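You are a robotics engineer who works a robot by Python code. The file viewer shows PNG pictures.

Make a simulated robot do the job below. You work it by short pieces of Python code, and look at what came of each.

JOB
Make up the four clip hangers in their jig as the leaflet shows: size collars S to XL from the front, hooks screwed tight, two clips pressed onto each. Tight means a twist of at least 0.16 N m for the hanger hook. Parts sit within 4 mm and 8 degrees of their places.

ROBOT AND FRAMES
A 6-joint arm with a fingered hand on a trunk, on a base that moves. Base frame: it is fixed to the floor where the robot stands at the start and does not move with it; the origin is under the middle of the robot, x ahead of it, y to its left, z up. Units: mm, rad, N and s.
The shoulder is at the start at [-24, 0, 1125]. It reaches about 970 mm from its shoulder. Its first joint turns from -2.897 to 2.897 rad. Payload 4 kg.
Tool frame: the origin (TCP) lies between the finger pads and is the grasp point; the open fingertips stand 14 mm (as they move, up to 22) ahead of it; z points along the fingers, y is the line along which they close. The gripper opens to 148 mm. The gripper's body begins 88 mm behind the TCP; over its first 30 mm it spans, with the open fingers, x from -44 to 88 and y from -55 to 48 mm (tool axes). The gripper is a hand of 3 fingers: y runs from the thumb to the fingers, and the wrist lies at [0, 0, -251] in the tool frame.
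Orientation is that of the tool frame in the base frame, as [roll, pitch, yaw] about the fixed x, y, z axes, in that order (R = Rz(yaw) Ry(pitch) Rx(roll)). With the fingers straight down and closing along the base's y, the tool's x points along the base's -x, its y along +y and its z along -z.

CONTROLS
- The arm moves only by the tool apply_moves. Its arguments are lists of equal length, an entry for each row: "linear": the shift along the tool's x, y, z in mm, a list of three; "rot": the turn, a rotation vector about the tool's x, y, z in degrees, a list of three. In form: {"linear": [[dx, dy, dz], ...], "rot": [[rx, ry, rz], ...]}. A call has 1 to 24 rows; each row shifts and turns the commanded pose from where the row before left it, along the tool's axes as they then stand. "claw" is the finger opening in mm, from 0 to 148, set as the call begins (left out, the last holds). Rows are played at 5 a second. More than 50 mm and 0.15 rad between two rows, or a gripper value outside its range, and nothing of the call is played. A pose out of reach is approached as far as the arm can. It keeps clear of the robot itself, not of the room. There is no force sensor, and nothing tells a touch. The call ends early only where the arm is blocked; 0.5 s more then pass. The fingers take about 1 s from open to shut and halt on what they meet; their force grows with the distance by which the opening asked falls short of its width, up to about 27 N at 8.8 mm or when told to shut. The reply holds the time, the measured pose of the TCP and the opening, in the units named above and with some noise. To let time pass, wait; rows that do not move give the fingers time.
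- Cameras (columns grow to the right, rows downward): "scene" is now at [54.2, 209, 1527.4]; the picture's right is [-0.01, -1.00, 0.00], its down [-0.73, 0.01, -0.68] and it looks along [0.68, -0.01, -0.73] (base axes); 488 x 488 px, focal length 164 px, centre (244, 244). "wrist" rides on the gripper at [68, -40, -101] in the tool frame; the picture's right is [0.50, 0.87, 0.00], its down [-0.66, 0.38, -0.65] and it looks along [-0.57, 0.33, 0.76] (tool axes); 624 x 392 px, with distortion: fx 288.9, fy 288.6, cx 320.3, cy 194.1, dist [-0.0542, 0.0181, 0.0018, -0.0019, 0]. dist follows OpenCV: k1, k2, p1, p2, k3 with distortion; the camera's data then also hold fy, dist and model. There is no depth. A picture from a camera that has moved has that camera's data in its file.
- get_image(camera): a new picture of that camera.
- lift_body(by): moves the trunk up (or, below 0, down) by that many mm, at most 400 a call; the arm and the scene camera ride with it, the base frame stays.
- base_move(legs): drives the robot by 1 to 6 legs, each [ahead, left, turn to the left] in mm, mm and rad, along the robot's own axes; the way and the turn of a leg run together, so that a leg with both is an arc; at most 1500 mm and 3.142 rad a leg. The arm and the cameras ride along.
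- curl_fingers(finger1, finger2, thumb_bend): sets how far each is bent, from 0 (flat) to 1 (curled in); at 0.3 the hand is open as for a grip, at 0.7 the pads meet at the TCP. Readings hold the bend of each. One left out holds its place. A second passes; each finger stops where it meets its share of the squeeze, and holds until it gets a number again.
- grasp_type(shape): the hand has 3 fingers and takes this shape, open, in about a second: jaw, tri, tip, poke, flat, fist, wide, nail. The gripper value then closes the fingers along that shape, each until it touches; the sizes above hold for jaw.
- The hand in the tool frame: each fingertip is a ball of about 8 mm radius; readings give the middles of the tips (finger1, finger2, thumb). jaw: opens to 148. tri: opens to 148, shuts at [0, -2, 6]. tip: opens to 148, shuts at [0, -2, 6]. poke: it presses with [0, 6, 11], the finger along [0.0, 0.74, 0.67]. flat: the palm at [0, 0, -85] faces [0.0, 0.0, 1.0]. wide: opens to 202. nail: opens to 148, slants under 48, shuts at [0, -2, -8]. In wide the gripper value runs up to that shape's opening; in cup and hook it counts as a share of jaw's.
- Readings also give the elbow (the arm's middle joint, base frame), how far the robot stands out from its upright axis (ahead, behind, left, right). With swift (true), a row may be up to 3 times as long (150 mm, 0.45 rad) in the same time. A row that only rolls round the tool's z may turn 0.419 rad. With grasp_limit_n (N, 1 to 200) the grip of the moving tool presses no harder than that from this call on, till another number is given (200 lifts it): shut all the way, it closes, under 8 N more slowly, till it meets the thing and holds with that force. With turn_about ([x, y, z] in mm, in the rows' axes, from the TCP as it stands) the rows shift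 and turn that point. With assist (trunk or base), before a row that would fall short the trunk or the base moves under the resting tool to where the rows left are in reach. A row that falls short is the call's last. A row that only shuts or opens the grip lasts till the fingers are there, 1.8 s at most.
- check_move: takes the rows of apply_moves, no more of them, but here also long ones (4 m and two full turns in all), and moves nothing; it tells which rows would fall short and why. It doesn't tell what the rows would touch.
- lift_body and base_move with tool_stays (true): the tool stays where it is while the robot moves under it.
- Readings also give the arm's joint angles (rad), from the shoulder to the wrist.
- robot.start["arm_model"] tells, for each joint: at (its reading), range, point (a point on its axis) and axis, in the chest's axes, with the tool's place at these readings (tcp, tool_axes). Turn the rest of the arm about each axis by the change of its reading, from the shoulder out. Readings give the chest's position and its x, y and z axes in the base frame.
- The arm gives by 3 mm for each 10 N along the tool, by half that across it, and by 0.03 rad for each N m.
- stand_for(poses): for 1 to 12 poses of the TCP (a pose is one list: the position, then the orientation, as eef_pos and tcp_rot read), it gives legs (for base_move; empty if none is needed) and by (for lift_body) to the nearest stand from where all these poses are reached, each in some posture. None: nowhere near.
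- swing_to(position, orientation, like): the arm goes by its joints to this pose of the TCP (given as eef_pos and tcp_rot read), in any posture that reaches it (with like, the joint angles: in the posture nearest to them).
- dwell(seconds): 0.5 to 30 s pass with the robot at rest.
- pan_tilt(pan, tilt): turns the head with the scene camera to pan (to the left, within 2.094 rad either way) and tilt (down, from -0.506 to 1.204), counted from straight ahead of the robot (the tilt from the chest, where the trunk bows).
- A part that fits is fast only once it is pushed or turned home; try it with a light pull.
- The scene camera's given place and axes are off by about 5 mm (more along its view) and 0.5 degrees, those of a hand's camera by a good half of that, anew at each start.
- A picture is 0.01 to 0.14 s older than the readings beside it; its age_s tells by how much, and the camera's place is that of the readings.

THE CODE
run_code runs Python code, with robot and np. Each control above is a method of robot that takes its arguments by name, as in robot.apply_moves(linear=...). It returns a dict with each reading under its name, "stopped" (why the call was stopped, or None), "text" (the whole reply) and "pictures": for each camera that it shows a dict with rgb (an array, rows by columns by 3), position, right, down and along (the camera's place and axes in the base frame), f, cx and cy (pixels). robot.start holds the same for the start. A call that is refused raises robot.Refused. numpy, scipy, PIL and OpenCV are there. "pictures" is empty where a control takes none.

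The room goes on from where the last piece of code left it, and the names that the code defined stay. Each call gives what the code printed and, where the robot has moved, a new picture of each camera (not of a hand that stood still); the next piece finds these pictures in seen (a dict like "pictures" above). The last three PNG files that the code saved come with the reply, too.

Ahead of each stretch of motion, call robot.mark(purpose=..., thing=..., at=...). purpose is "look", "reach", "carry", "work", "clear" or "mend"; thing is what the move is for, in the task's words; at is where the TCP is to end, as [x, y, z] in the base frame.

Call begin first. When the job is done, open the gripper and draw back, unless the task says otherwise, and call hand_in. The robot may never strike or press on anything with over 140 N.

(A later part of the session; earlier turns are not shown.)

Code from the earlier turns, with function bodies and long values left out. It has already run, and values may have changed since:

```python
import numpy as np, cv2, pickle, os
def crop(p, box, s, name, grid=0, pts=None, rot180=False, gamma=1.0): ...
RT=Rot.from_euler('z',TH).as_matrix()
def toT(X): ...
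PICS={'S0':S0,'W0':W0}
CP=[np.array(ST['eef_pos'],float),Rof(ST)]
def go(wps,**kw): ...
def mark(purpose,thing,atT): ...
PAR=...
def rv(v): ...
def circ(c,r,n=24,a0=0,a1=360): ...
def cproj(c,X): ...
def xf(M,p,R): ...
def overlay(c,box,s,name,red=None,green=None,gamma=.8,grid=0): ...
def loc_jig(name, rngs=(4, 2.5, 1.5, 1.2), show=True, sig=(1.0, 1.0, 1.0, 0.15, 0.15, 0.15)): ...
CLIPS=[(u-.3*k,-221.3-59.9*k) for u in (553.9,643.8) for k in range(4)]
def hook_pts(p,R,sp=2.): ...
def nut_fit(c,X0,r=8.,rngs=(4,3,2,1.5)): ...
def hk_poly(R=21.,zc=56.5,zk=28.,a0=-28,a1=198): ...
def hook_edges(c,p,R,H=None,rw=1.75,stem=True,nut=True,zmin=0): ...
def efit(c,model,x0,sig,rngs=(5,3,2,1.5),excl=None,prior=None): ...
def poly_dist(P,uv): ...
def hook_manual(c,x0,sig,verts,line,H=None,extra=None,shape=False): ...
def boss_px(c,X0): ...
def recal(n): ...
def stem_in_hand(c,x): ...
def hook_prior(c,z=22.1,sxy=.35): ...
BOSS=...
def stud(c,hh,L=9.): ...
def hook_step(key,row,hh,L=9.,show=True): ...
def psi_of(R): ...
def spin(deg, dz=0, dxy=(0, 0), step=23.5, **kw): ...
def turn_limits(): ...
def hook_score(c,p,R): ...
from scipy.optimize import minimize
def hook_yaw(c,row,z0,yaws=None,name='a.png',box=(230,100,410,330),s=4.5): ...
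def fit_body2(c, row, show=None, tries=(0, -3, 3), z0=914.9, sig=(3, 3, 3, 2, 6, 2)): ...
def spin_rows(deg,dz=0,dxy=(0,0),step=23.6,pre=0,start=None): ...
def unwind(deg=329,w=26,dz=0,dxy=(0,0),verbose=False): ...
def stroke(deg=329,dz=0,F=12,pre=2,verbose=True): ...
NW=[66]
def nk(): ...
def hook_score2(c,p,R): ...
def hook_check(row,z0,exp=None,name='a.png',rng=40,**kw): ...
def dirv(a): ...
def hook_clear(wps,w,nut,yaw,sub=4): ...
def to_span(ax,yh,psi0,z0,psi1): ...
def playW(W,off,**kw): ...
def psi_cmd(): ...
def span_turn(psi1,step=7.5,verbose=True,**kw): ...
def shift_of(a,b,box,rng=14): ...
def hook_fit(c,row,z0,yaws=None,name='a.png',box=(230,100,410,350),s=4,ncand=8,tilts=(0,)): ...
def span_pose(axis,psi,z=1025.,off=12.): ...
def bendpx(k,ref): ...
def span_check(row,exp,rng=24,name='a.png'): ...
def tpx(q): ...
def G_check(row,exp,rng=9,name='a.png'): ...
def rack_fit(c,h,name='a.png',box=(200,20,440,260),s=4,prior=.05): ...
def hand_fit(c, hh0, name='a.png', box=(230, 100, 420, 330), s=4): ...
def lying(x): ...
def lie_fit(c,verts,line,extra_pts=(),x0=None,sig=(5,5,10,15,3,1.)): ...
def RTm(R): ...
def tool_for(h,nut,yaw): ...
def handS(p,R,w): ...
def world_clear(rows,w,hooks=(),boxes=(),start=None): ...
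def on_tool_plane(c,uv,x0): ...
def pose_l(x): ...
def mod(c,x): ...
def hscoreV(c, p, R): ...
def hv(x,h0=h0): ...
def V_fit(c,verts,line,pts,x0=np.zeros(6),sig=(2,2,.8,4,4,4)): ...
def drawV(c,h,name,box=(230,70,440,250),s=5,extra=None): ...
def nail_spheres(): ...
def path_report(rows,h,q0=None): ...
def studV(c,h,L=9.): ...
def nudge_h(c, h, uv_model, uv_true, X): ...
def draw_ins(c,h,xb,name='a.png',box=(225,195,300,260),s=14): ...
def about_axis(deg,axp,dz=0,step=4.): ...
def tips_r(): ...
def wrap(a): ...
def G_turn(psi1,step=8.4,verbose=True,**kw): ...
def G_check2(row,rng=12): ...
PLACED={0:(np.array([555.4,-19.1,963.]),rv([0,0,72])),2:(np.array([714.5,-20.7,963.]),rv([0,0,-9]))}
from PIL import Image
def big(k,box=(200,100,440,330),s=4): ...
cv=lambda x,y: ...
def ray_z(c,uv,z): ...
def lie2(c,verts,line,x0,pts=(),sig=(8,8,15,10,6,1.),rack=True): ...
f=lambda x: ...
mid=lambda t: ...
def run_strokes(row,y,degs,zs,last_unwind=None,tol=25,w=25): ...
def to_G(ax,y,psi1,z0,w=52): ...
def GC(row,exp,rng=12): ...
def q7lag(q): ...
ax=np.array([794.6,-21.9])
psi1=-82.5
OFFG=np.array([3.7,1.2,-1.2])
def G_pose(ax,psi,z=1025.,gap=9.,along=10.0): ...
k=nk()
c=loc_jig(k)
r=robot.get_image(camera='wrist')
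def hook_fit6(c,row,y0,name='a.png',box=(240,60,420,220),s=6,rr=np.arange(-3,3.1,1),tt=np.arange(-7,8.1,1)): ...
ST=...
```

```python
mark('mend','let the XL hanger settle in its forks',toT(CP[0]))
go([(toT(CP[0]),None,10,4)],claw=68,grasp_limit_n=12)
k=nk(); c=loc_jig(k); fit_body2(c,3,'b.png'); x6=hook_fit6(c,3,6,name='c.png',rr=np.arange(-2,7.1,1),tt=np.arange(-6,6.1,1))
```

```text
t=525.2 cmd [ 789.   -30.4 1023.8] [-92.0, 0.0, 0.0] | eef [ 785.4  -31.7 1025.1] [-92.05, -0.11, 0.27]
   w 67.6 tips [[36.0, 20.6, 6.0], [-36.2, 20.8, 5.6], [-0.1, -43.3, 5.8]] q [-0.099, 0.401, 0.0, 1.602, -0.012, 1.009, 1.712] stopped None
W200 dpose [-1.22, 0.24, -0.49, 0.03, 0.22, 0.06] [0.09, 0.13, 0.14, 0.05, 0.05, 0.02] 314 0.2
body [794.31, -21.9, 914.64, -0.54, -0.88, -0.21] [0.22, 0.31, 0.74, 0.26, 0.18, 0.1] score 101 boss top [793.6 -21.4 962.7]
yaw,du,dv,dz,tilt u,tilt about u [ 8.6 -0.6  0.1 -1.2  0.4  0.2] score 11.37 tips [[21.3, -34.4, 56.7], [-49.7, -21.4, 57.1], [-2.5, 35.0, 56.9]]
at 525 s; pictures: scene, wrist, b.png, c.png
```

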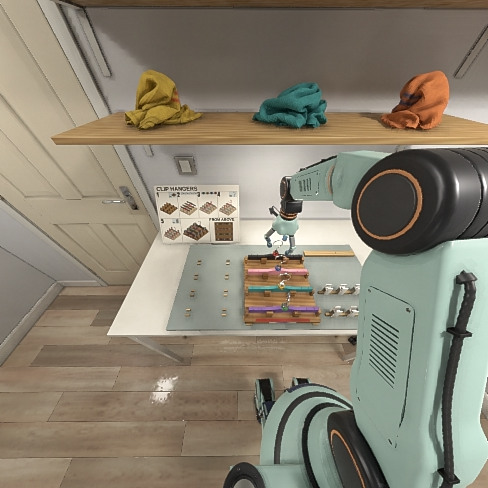

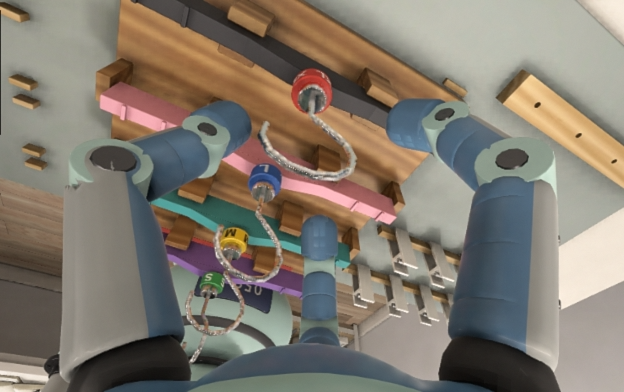

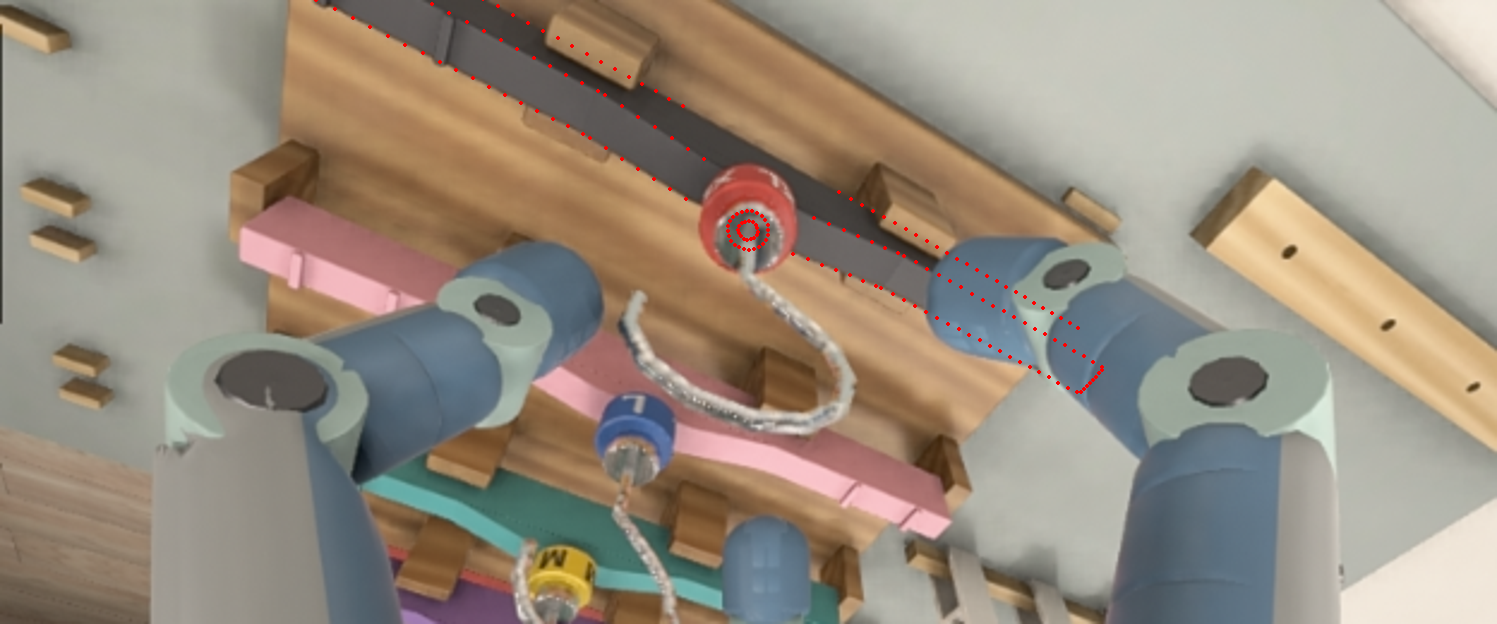

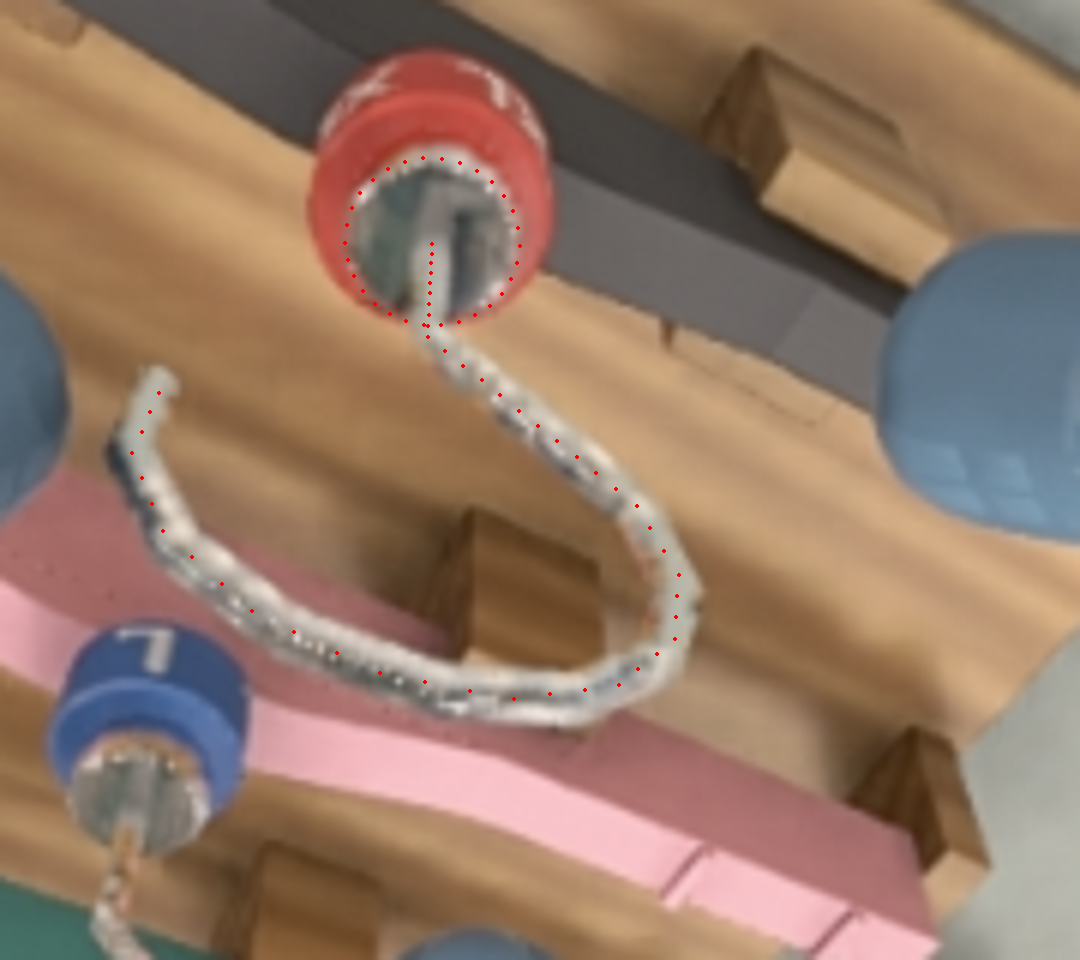

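```python
def G_pose(ax,psi,z=1025.,gap=9.,along=8.7): return np.r_[ax[0],ax[1],z]-gap*dirv(psi+90)+along*dirv(psi)
ax=np.array([794.5,-21.8]); OFFG=np.array([3.6,0.4,-1.2]); psi1=-82.
mark('work','screw the hook tight on the XL hanger',G_pose(ax,-98))
go([(G_pose(ax,psi1,gap=13)+OFFG,psi1,10,2)],verbose=False)
ST=robot.curl_fingers(finger1=0.57,finger2=0.6,thumb_bend=0.635); print(ST['fingertips'])
go([(G_pose(ax,psi1,gap=10.5)+OFFG,psi1,10,1)],grasp_limit_n=24)
y,pp,c=GC(3,7,9)
```

```text
[[28.8, 17.2, 5.9], [-23.0, 12.8, 5.5], [-0.6, -20.3, 5.8]]
t=527.8 cmd [ 788.9  -31.5 1023.8] [-82.0, 0.0, 0.0] | eef [ 785.2  -33.3 1024.4] [-82.25, -0.14, 0.19]
   w 32.7 tips [[28.8, 17.2, 5.9], [-22.9, 12.9, 6.6], [-0.6, -20.3, 5.8]] q [-0.098, 0.401, 0.0, 1.604, -0.012, 1.007, 1.538] stopped None
hook yaw 6.9 nut [794.9 -21.2] z -0.93 tilt -0.0 score 10.9 psi -82.01
   W201 lag of hand -0.01 tcp [ 785.2  -31.9 1024.5] tips in hook frame [[18.2, -26.1, 56.3], [-33.6, -22.8, 55.9], [-11.9, 10.9, 56.7]] bend [0.56, 0.6, 0.63]
wind-up -1.1 tcp-wanted [-1.6 -0.2 -0.5]
at 528 s; pictures: scene, wrist, a.png
```

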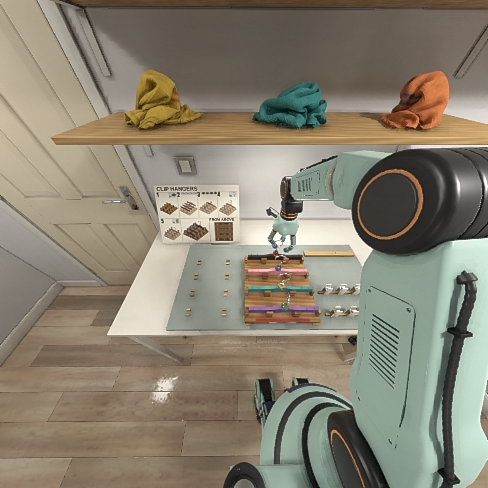

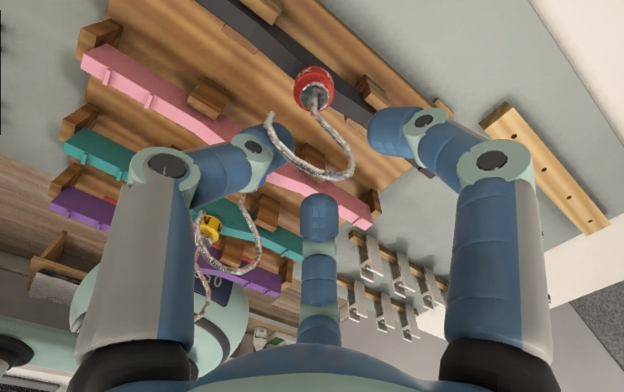

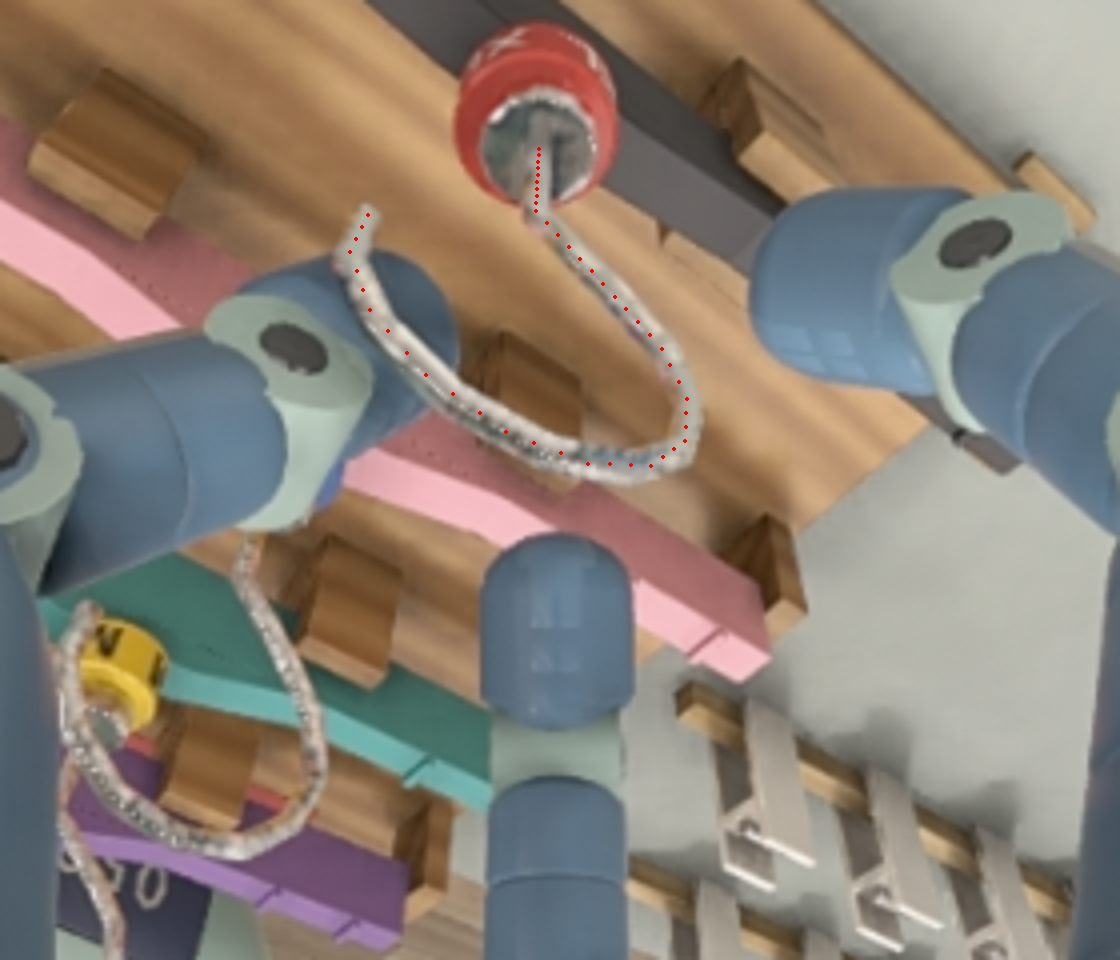

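```python
OFFG=np.array([3.9,0.6,-1.0])
go([(G_pose(ax,psi1)+OFFG,psi1,10,1)],verbose=False)
ST=robot.curl_fingers(finger1=0.65); print(ST['fingertips'])
G_turn(-93,step=2.8); k=nk(); c=loc_jig(k,show=False); print('lag',round(psi_of(RT@c['tR'])-psi_cmd(),2),np.round(c['tp']-G_pose(ax,psi_cmd()),1))
x6=hook_fit6(c,3,3,name='c.png',rr=np.arange(-2,5.1,1),tt=np.arange(-4,5.1,1))
```

```text
[[13.0, 4.7, 4.1], [-22.9, 12.9, 6.6], [0.0, -20.0, 6.5]]
t=530.9 cmd [ 789.   -29.4 1024. ] [-93.0, 0.0, 0.0] | eef [ 786.4  -28.5 1028.2] [-92.85, 0.3, 0.36]
   w 22.2 tips [[17.3, 8.5, 7.9], [-22.9, 12.9, 6.6], [-0.3, -23.4, 6.8]] q [-0.105, 0.396, 0.0, 1.602, -0.01, 1.005, 1.73] stopped None
lag 0.16 [1.1 2.  2.4]
yaw,du,dv,dz,tilt u,tilt about u [ 5.2 -0.7  0.2  1.   2.   1.5] score 9.08 tips [[4.4, -13.5, 56.2], [-36.0, -12.2, 56.1], [-8.6, 20.5, 56.0]]
at 531 s; pictures: scene, wrist, c.png
```

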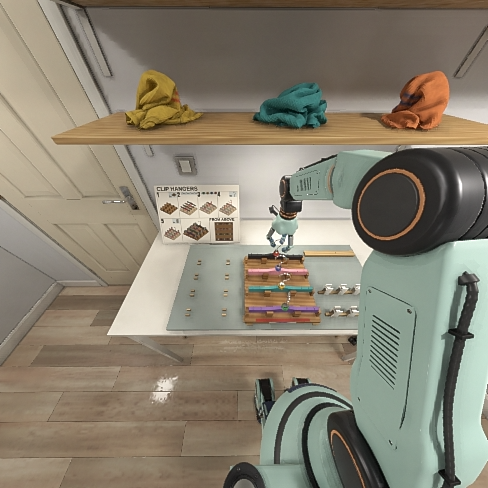

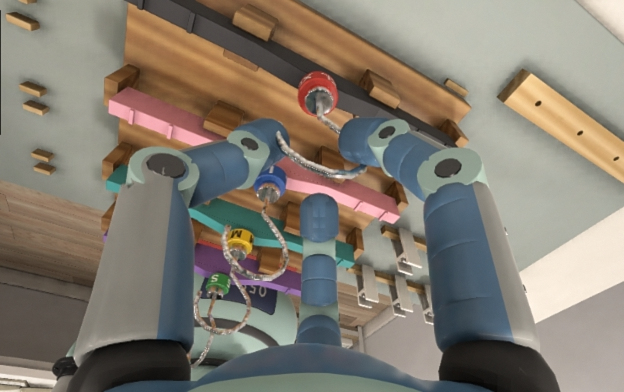

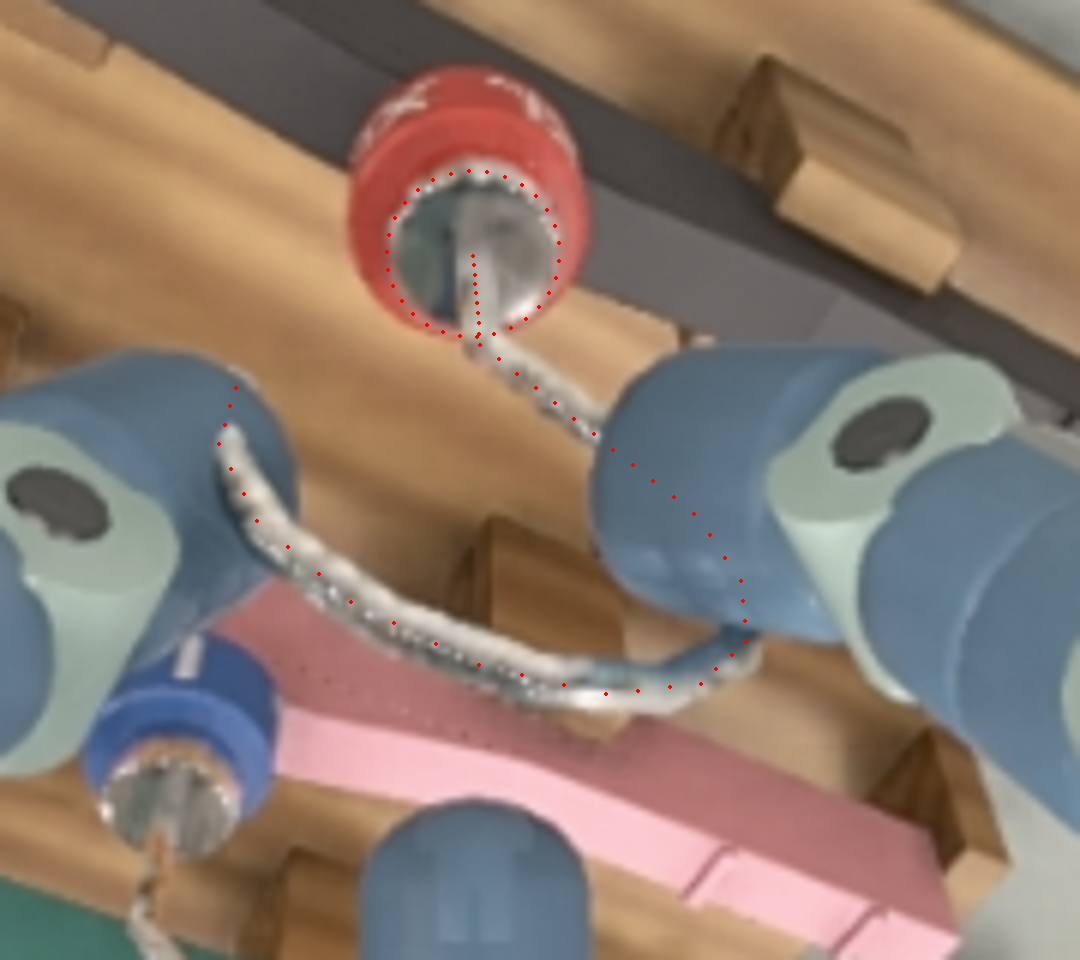

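```python
print(np.round(np.array(CLIPS),1).tolist() if not isinstance(CLIPS,dict) else CLIPS)
print(PAR)
```

```text
[[553.9, -221.3], [553.6, -281.2], [553.3, -341.1], [553.0, -401.0], [643.8, -221.3], [643.5, -281.2], [643.2, -341.1], [642.9, -401.0]]
{'ju': np.float64(674.9202855547031), 'jv': np.float64(-20.373135572854274), 'ja': np.float64(-0.25462781019479663), 'pitch': np.float64(79.85059527573645), 'fv': np.float64(49.84131213624619), 'fl': np.float64(11.623728227734787), 'fo': np.float64(14.138974399365026), 'fi': np.float64(6.957585881193057), 'zb': np.float64(892.0687949079254), 'zs': np.float64(914.85820133342), 'zt': np.float64(930.531145583882), 'ev': np.float64(125.86735112571081), 'et': np.float64(8.97916565596968), 'ew': np.float64(11.522602641138091), 'ze': np.float64(924.5678748599559), 'bl': np.float64(124.45894844567157), 'bt': np.float64(5.607281805379434), 'z0': np.float64(872.6803695470635), 'h1': np.float64(23.916599340445586), 'h3': np.float64(46.67377703597042), 'pink_u': np.float64(566.4698902342354), 'purple_u': np.float64(646.194988771993), 'black_u': np.float64(726.0677073401151), 'teal_u': np.float64(806.2883182286282), 'pink_v': np.float64(269.3871840847771), 'purple_v': np.float64(269.09146985646333), 'black_v': np.float64(268.861553970736), 'teal_v': np.float64(268.42116251898585), 'pink_a': np.float64(-0.06048706291663154), 'purple_a': np.float64(-0.1501766796161123), 'black_a': np.float64(-0.21612584578493516), 'teal_a': np.float64(-0.2780259004167008)}
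at 531 s; pictures: none, as the robot has not moved
```

```python
ks=['W1','W2','W3','W4','W5','W6']
ims=[np.clip(255*(PICS[q]['rgb']/255)**.75,0,255).astype(np.uint8) for q in ks if q in PICS]
while len(ims)%3: ims.append(ims[0]*0)
Image.fromarray(np.vstack([np.hstack(ims[i:i+3]) for i in range(0,len(ims),3)])).save('a.png')
crop(PICS['W140'],(180,240,470,380),5,'b.png',gamma=.8)
crop(PICS['W163'],(420,80,624,260),6,'c.png',gamma=.8)
```

```text
at 531 s; pictures: a.png, b.png, c.png
```

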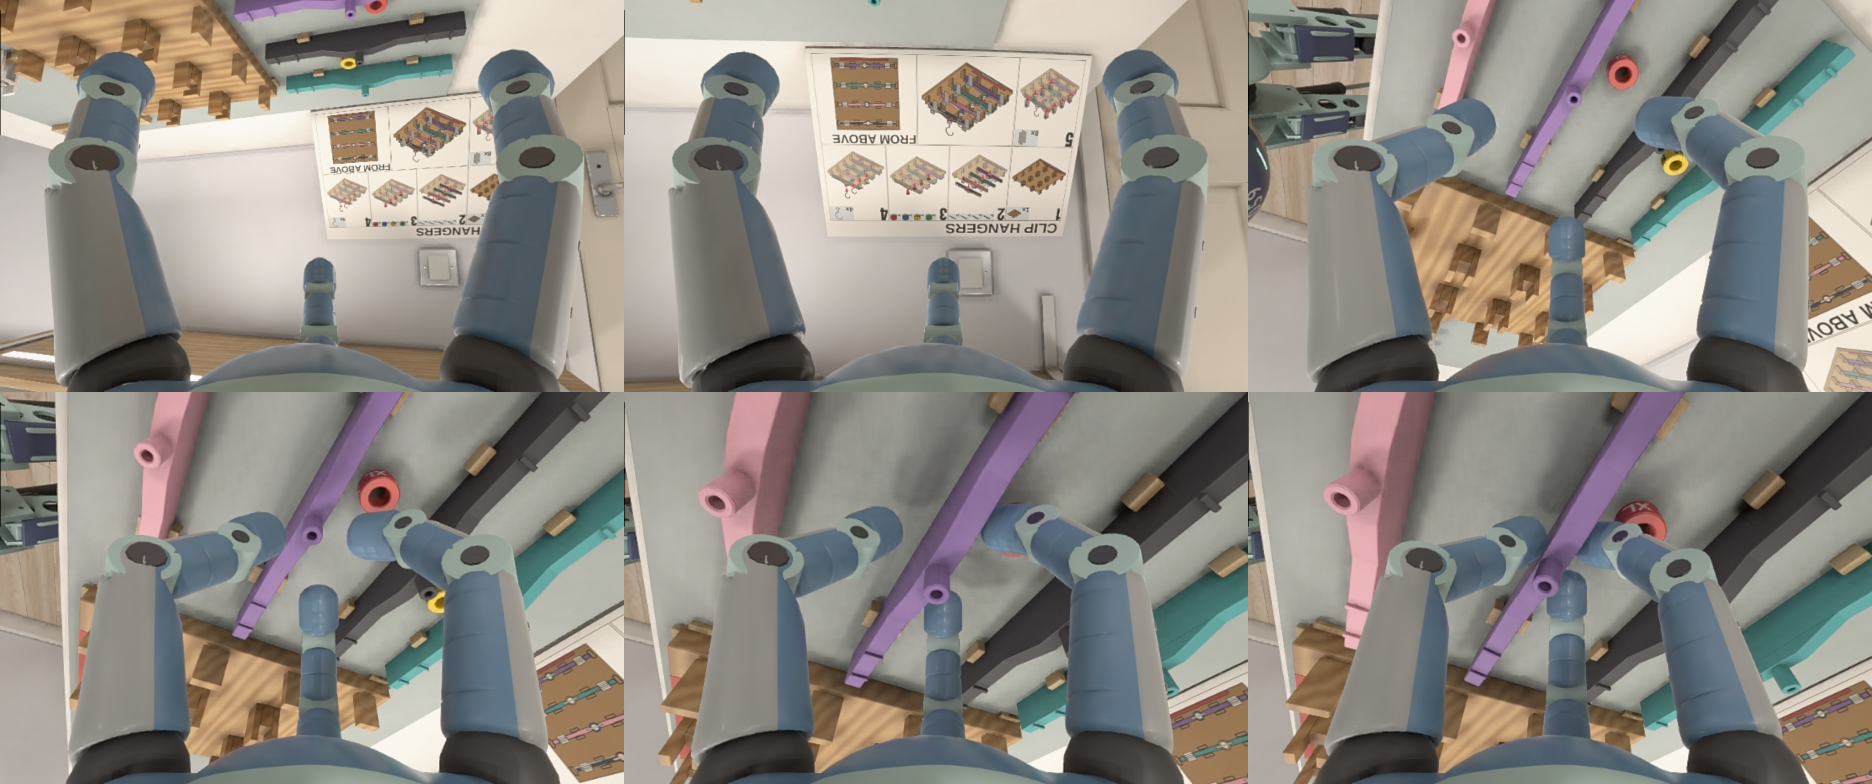

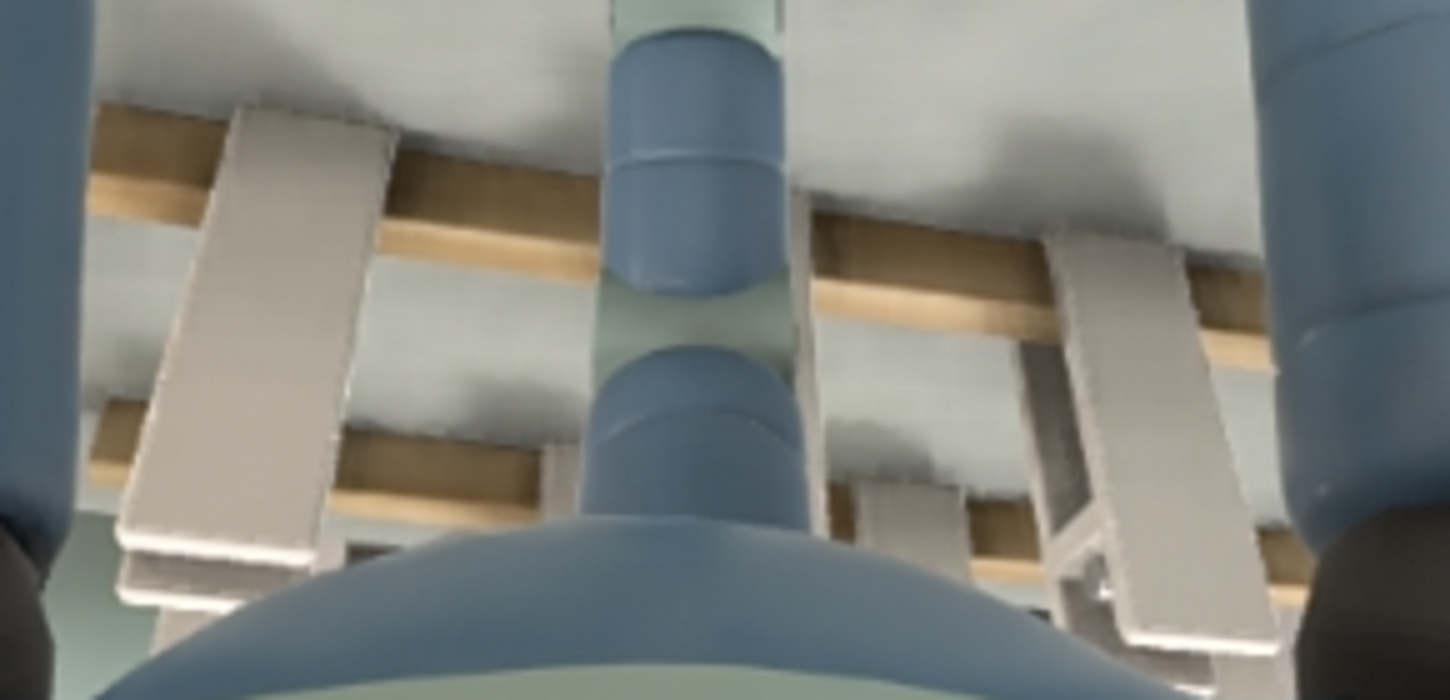

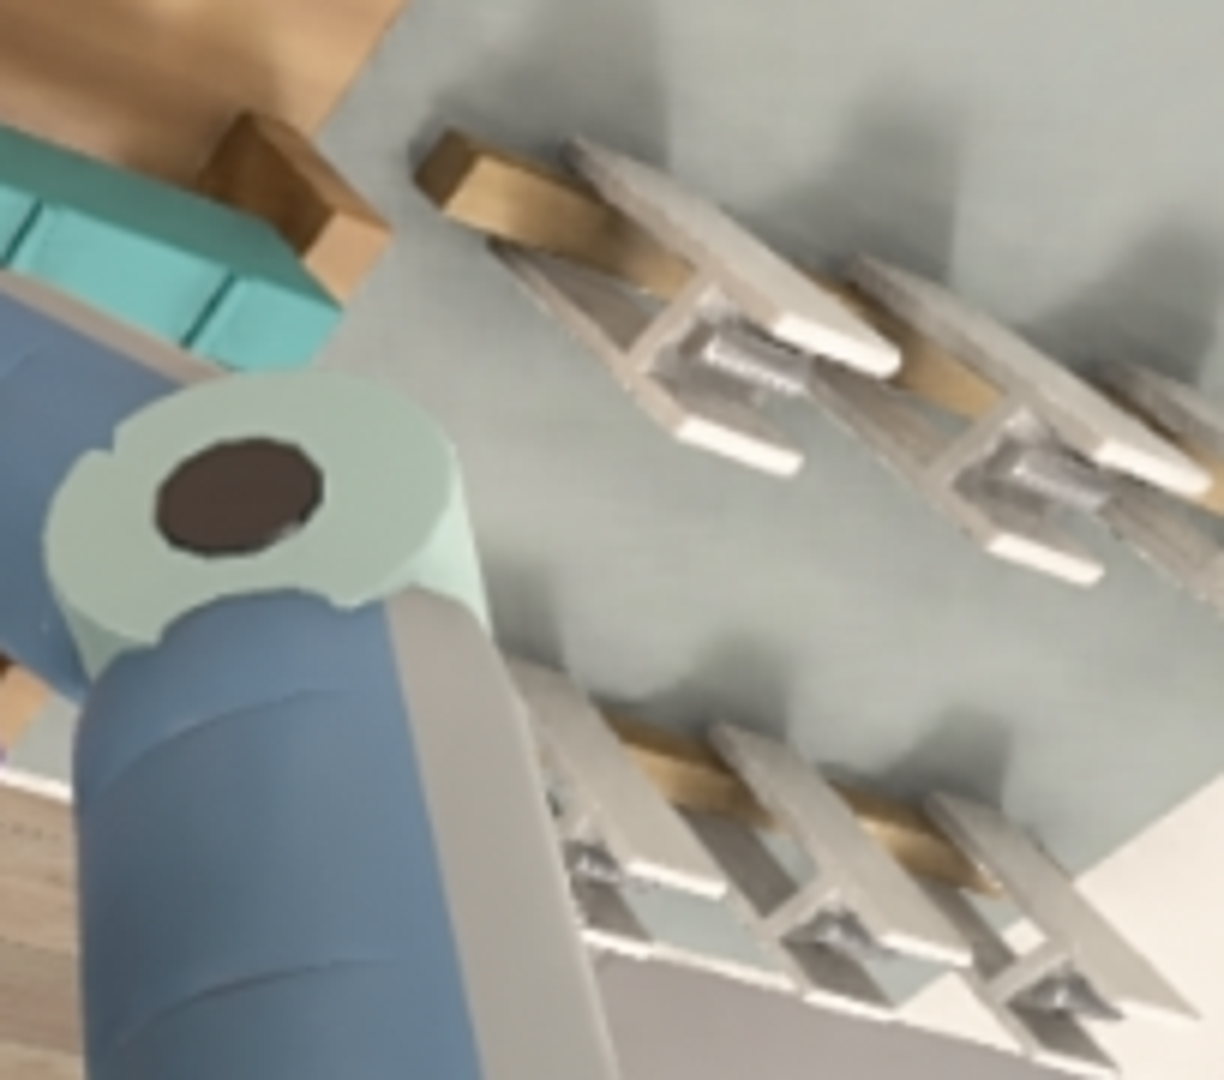

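```python
import inspect
mark('clear','XL hanger hook',toT(CP[0]))
go([(toT(CP[0]),None,10,3)],claw=66,grasp_limit_n=12)
k=nk(); c=loc_jig(k); fit_body2(c,3,'b.png'); x6=hook_fit6(c,3,6,name='c.png',rr=np.arange(-2,5.1,1),tt=np.arange(-6,6.1,1))
```

```text
t=532.6 cmd [ 789.   -29.4 1024. ] [-93.0, 0.0, 0.0] | eef [ 785.9  -29.6 1025.4] [-93.02, 0.02, 0.32]
   w 66.6 tips [[35.6, 21.5, 6.0], [-36.2, 21.4, 5.8], [0.4, -41.6, 5.7]] q [-0.101, 0.4, 0.0, 1.602, -0.01, 1.007, 1.733] stopped None
W203 dpose [0.06, -0.57, 0.18, 0.1, 0.14, -0.0] [0.09, 0.11, 0.14, 0.04, 0.05, 0.02] 325 0.18
body [793.93, -21.32, 913.34, 0.49, -1.06, -0.55] [0.22, 0.31, 0.76, 0.25, 0.19, 0.1] score 95 boss top [793.  -21.7 961.4]
yaw,du,dv,dz,tilt u,tilt about u [ 6.2  0.3  0.  -0.5  0.1  0.1] score 11.32 tips [[21.6, -34.1, 56.5], [-49.2, -22.4, 56.8], [-2.9, 33.8, 57.1]]
at 533 s; pictures: scene, wrist, b.png, c.png
```

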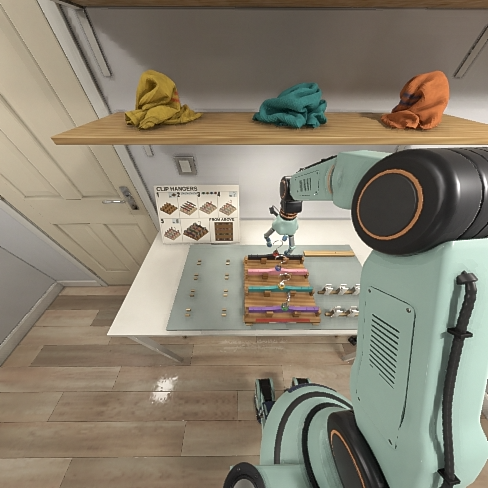

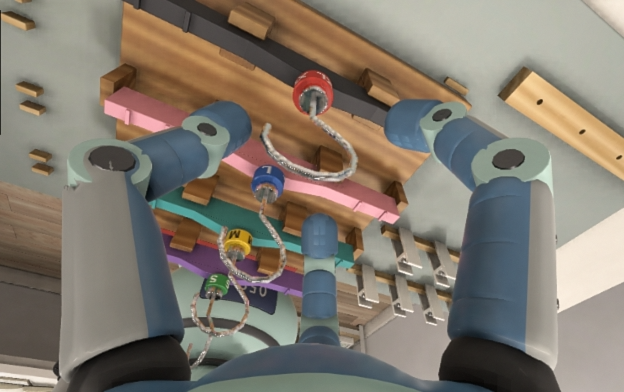

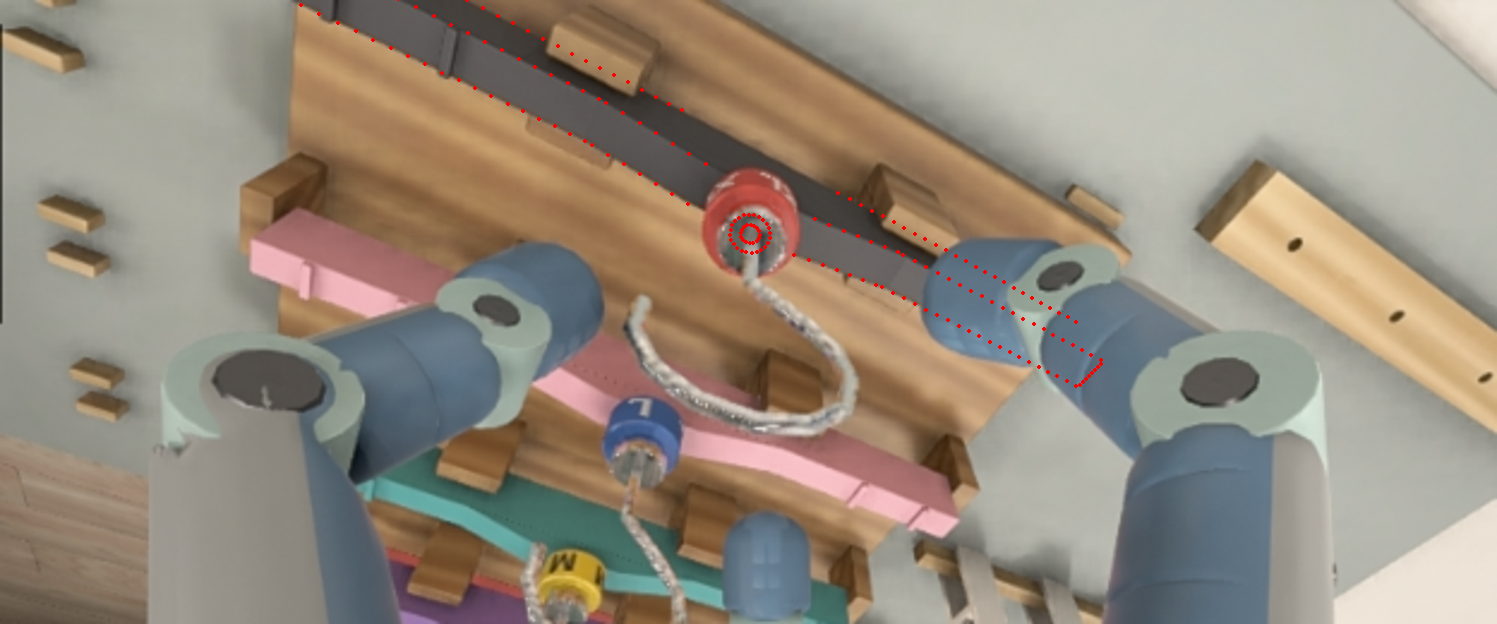

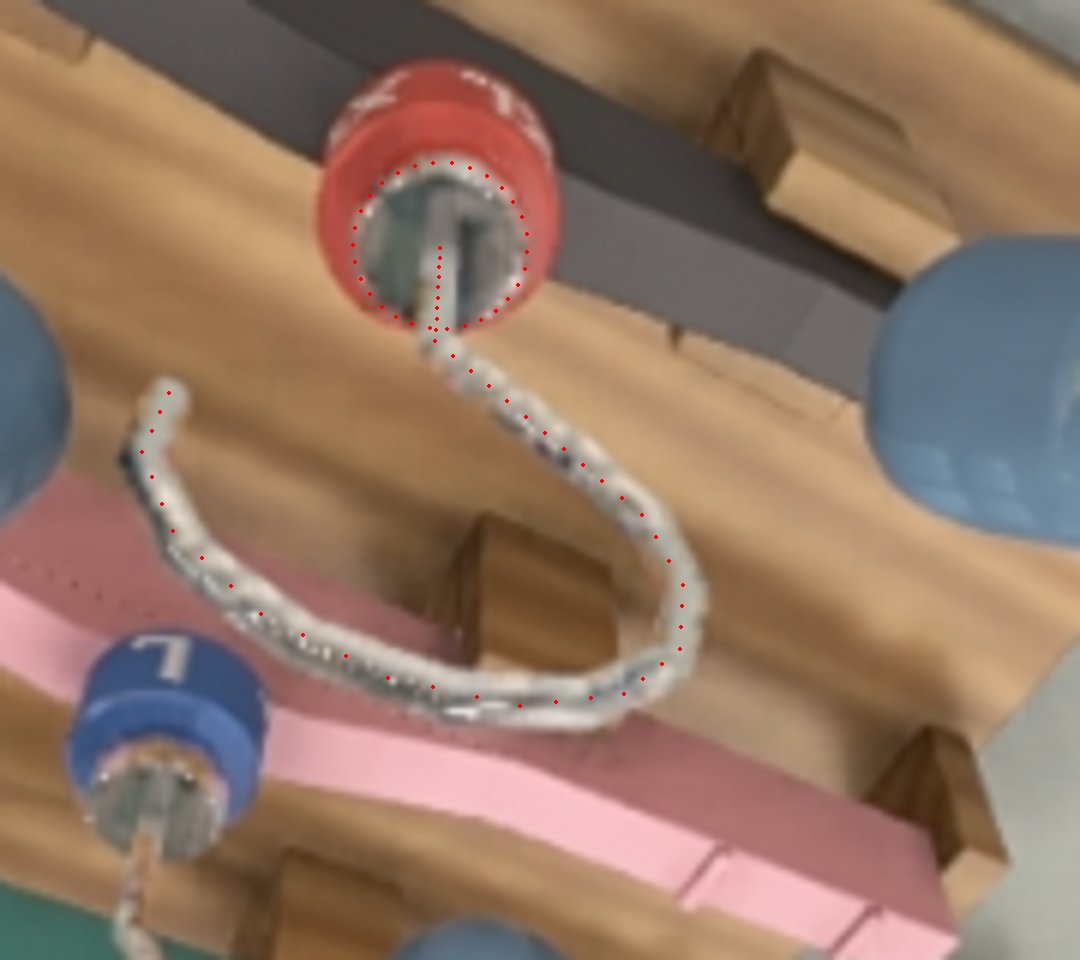

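```python
PLACED_=dict(PLACED) if isinstance(PLACED,dict) else list(PLACED)
print(PLACED)
crop(PICS['W140'],(180,240,470,380),5,'b.png',gamma=.8)
crop(PICS[k],(340,210,460,330),8,'c.png',gamma=.8)
print([q for q in PICS if not q.startswith('W')])
```

```text
{0: (array([555.7, -19.1, 963.5]), array([[ 0.3, -1. ,  0. ],
       [ 1. ,  0.3,  0. ],
       [-0. ,  0. ,  1. ]])), 2: (array([714.5, -20.7, 963. ]), array([[ 1. ,  0.2,  0. ],
       [-0.2,  1. , -0. ],
       [-0. ,  0. ,  1. ]])), 1: (array([635.5, -20.7, 963. ]), array([[ 1. ,  0.1,  0. ],
       [-0.1,  1. , -0. ],
       [-0. ,  0. ,  1. ]]))}
['S0', 'S2', 'S25', 'S48']
at 533 s; pictures: b.png, c.png
```

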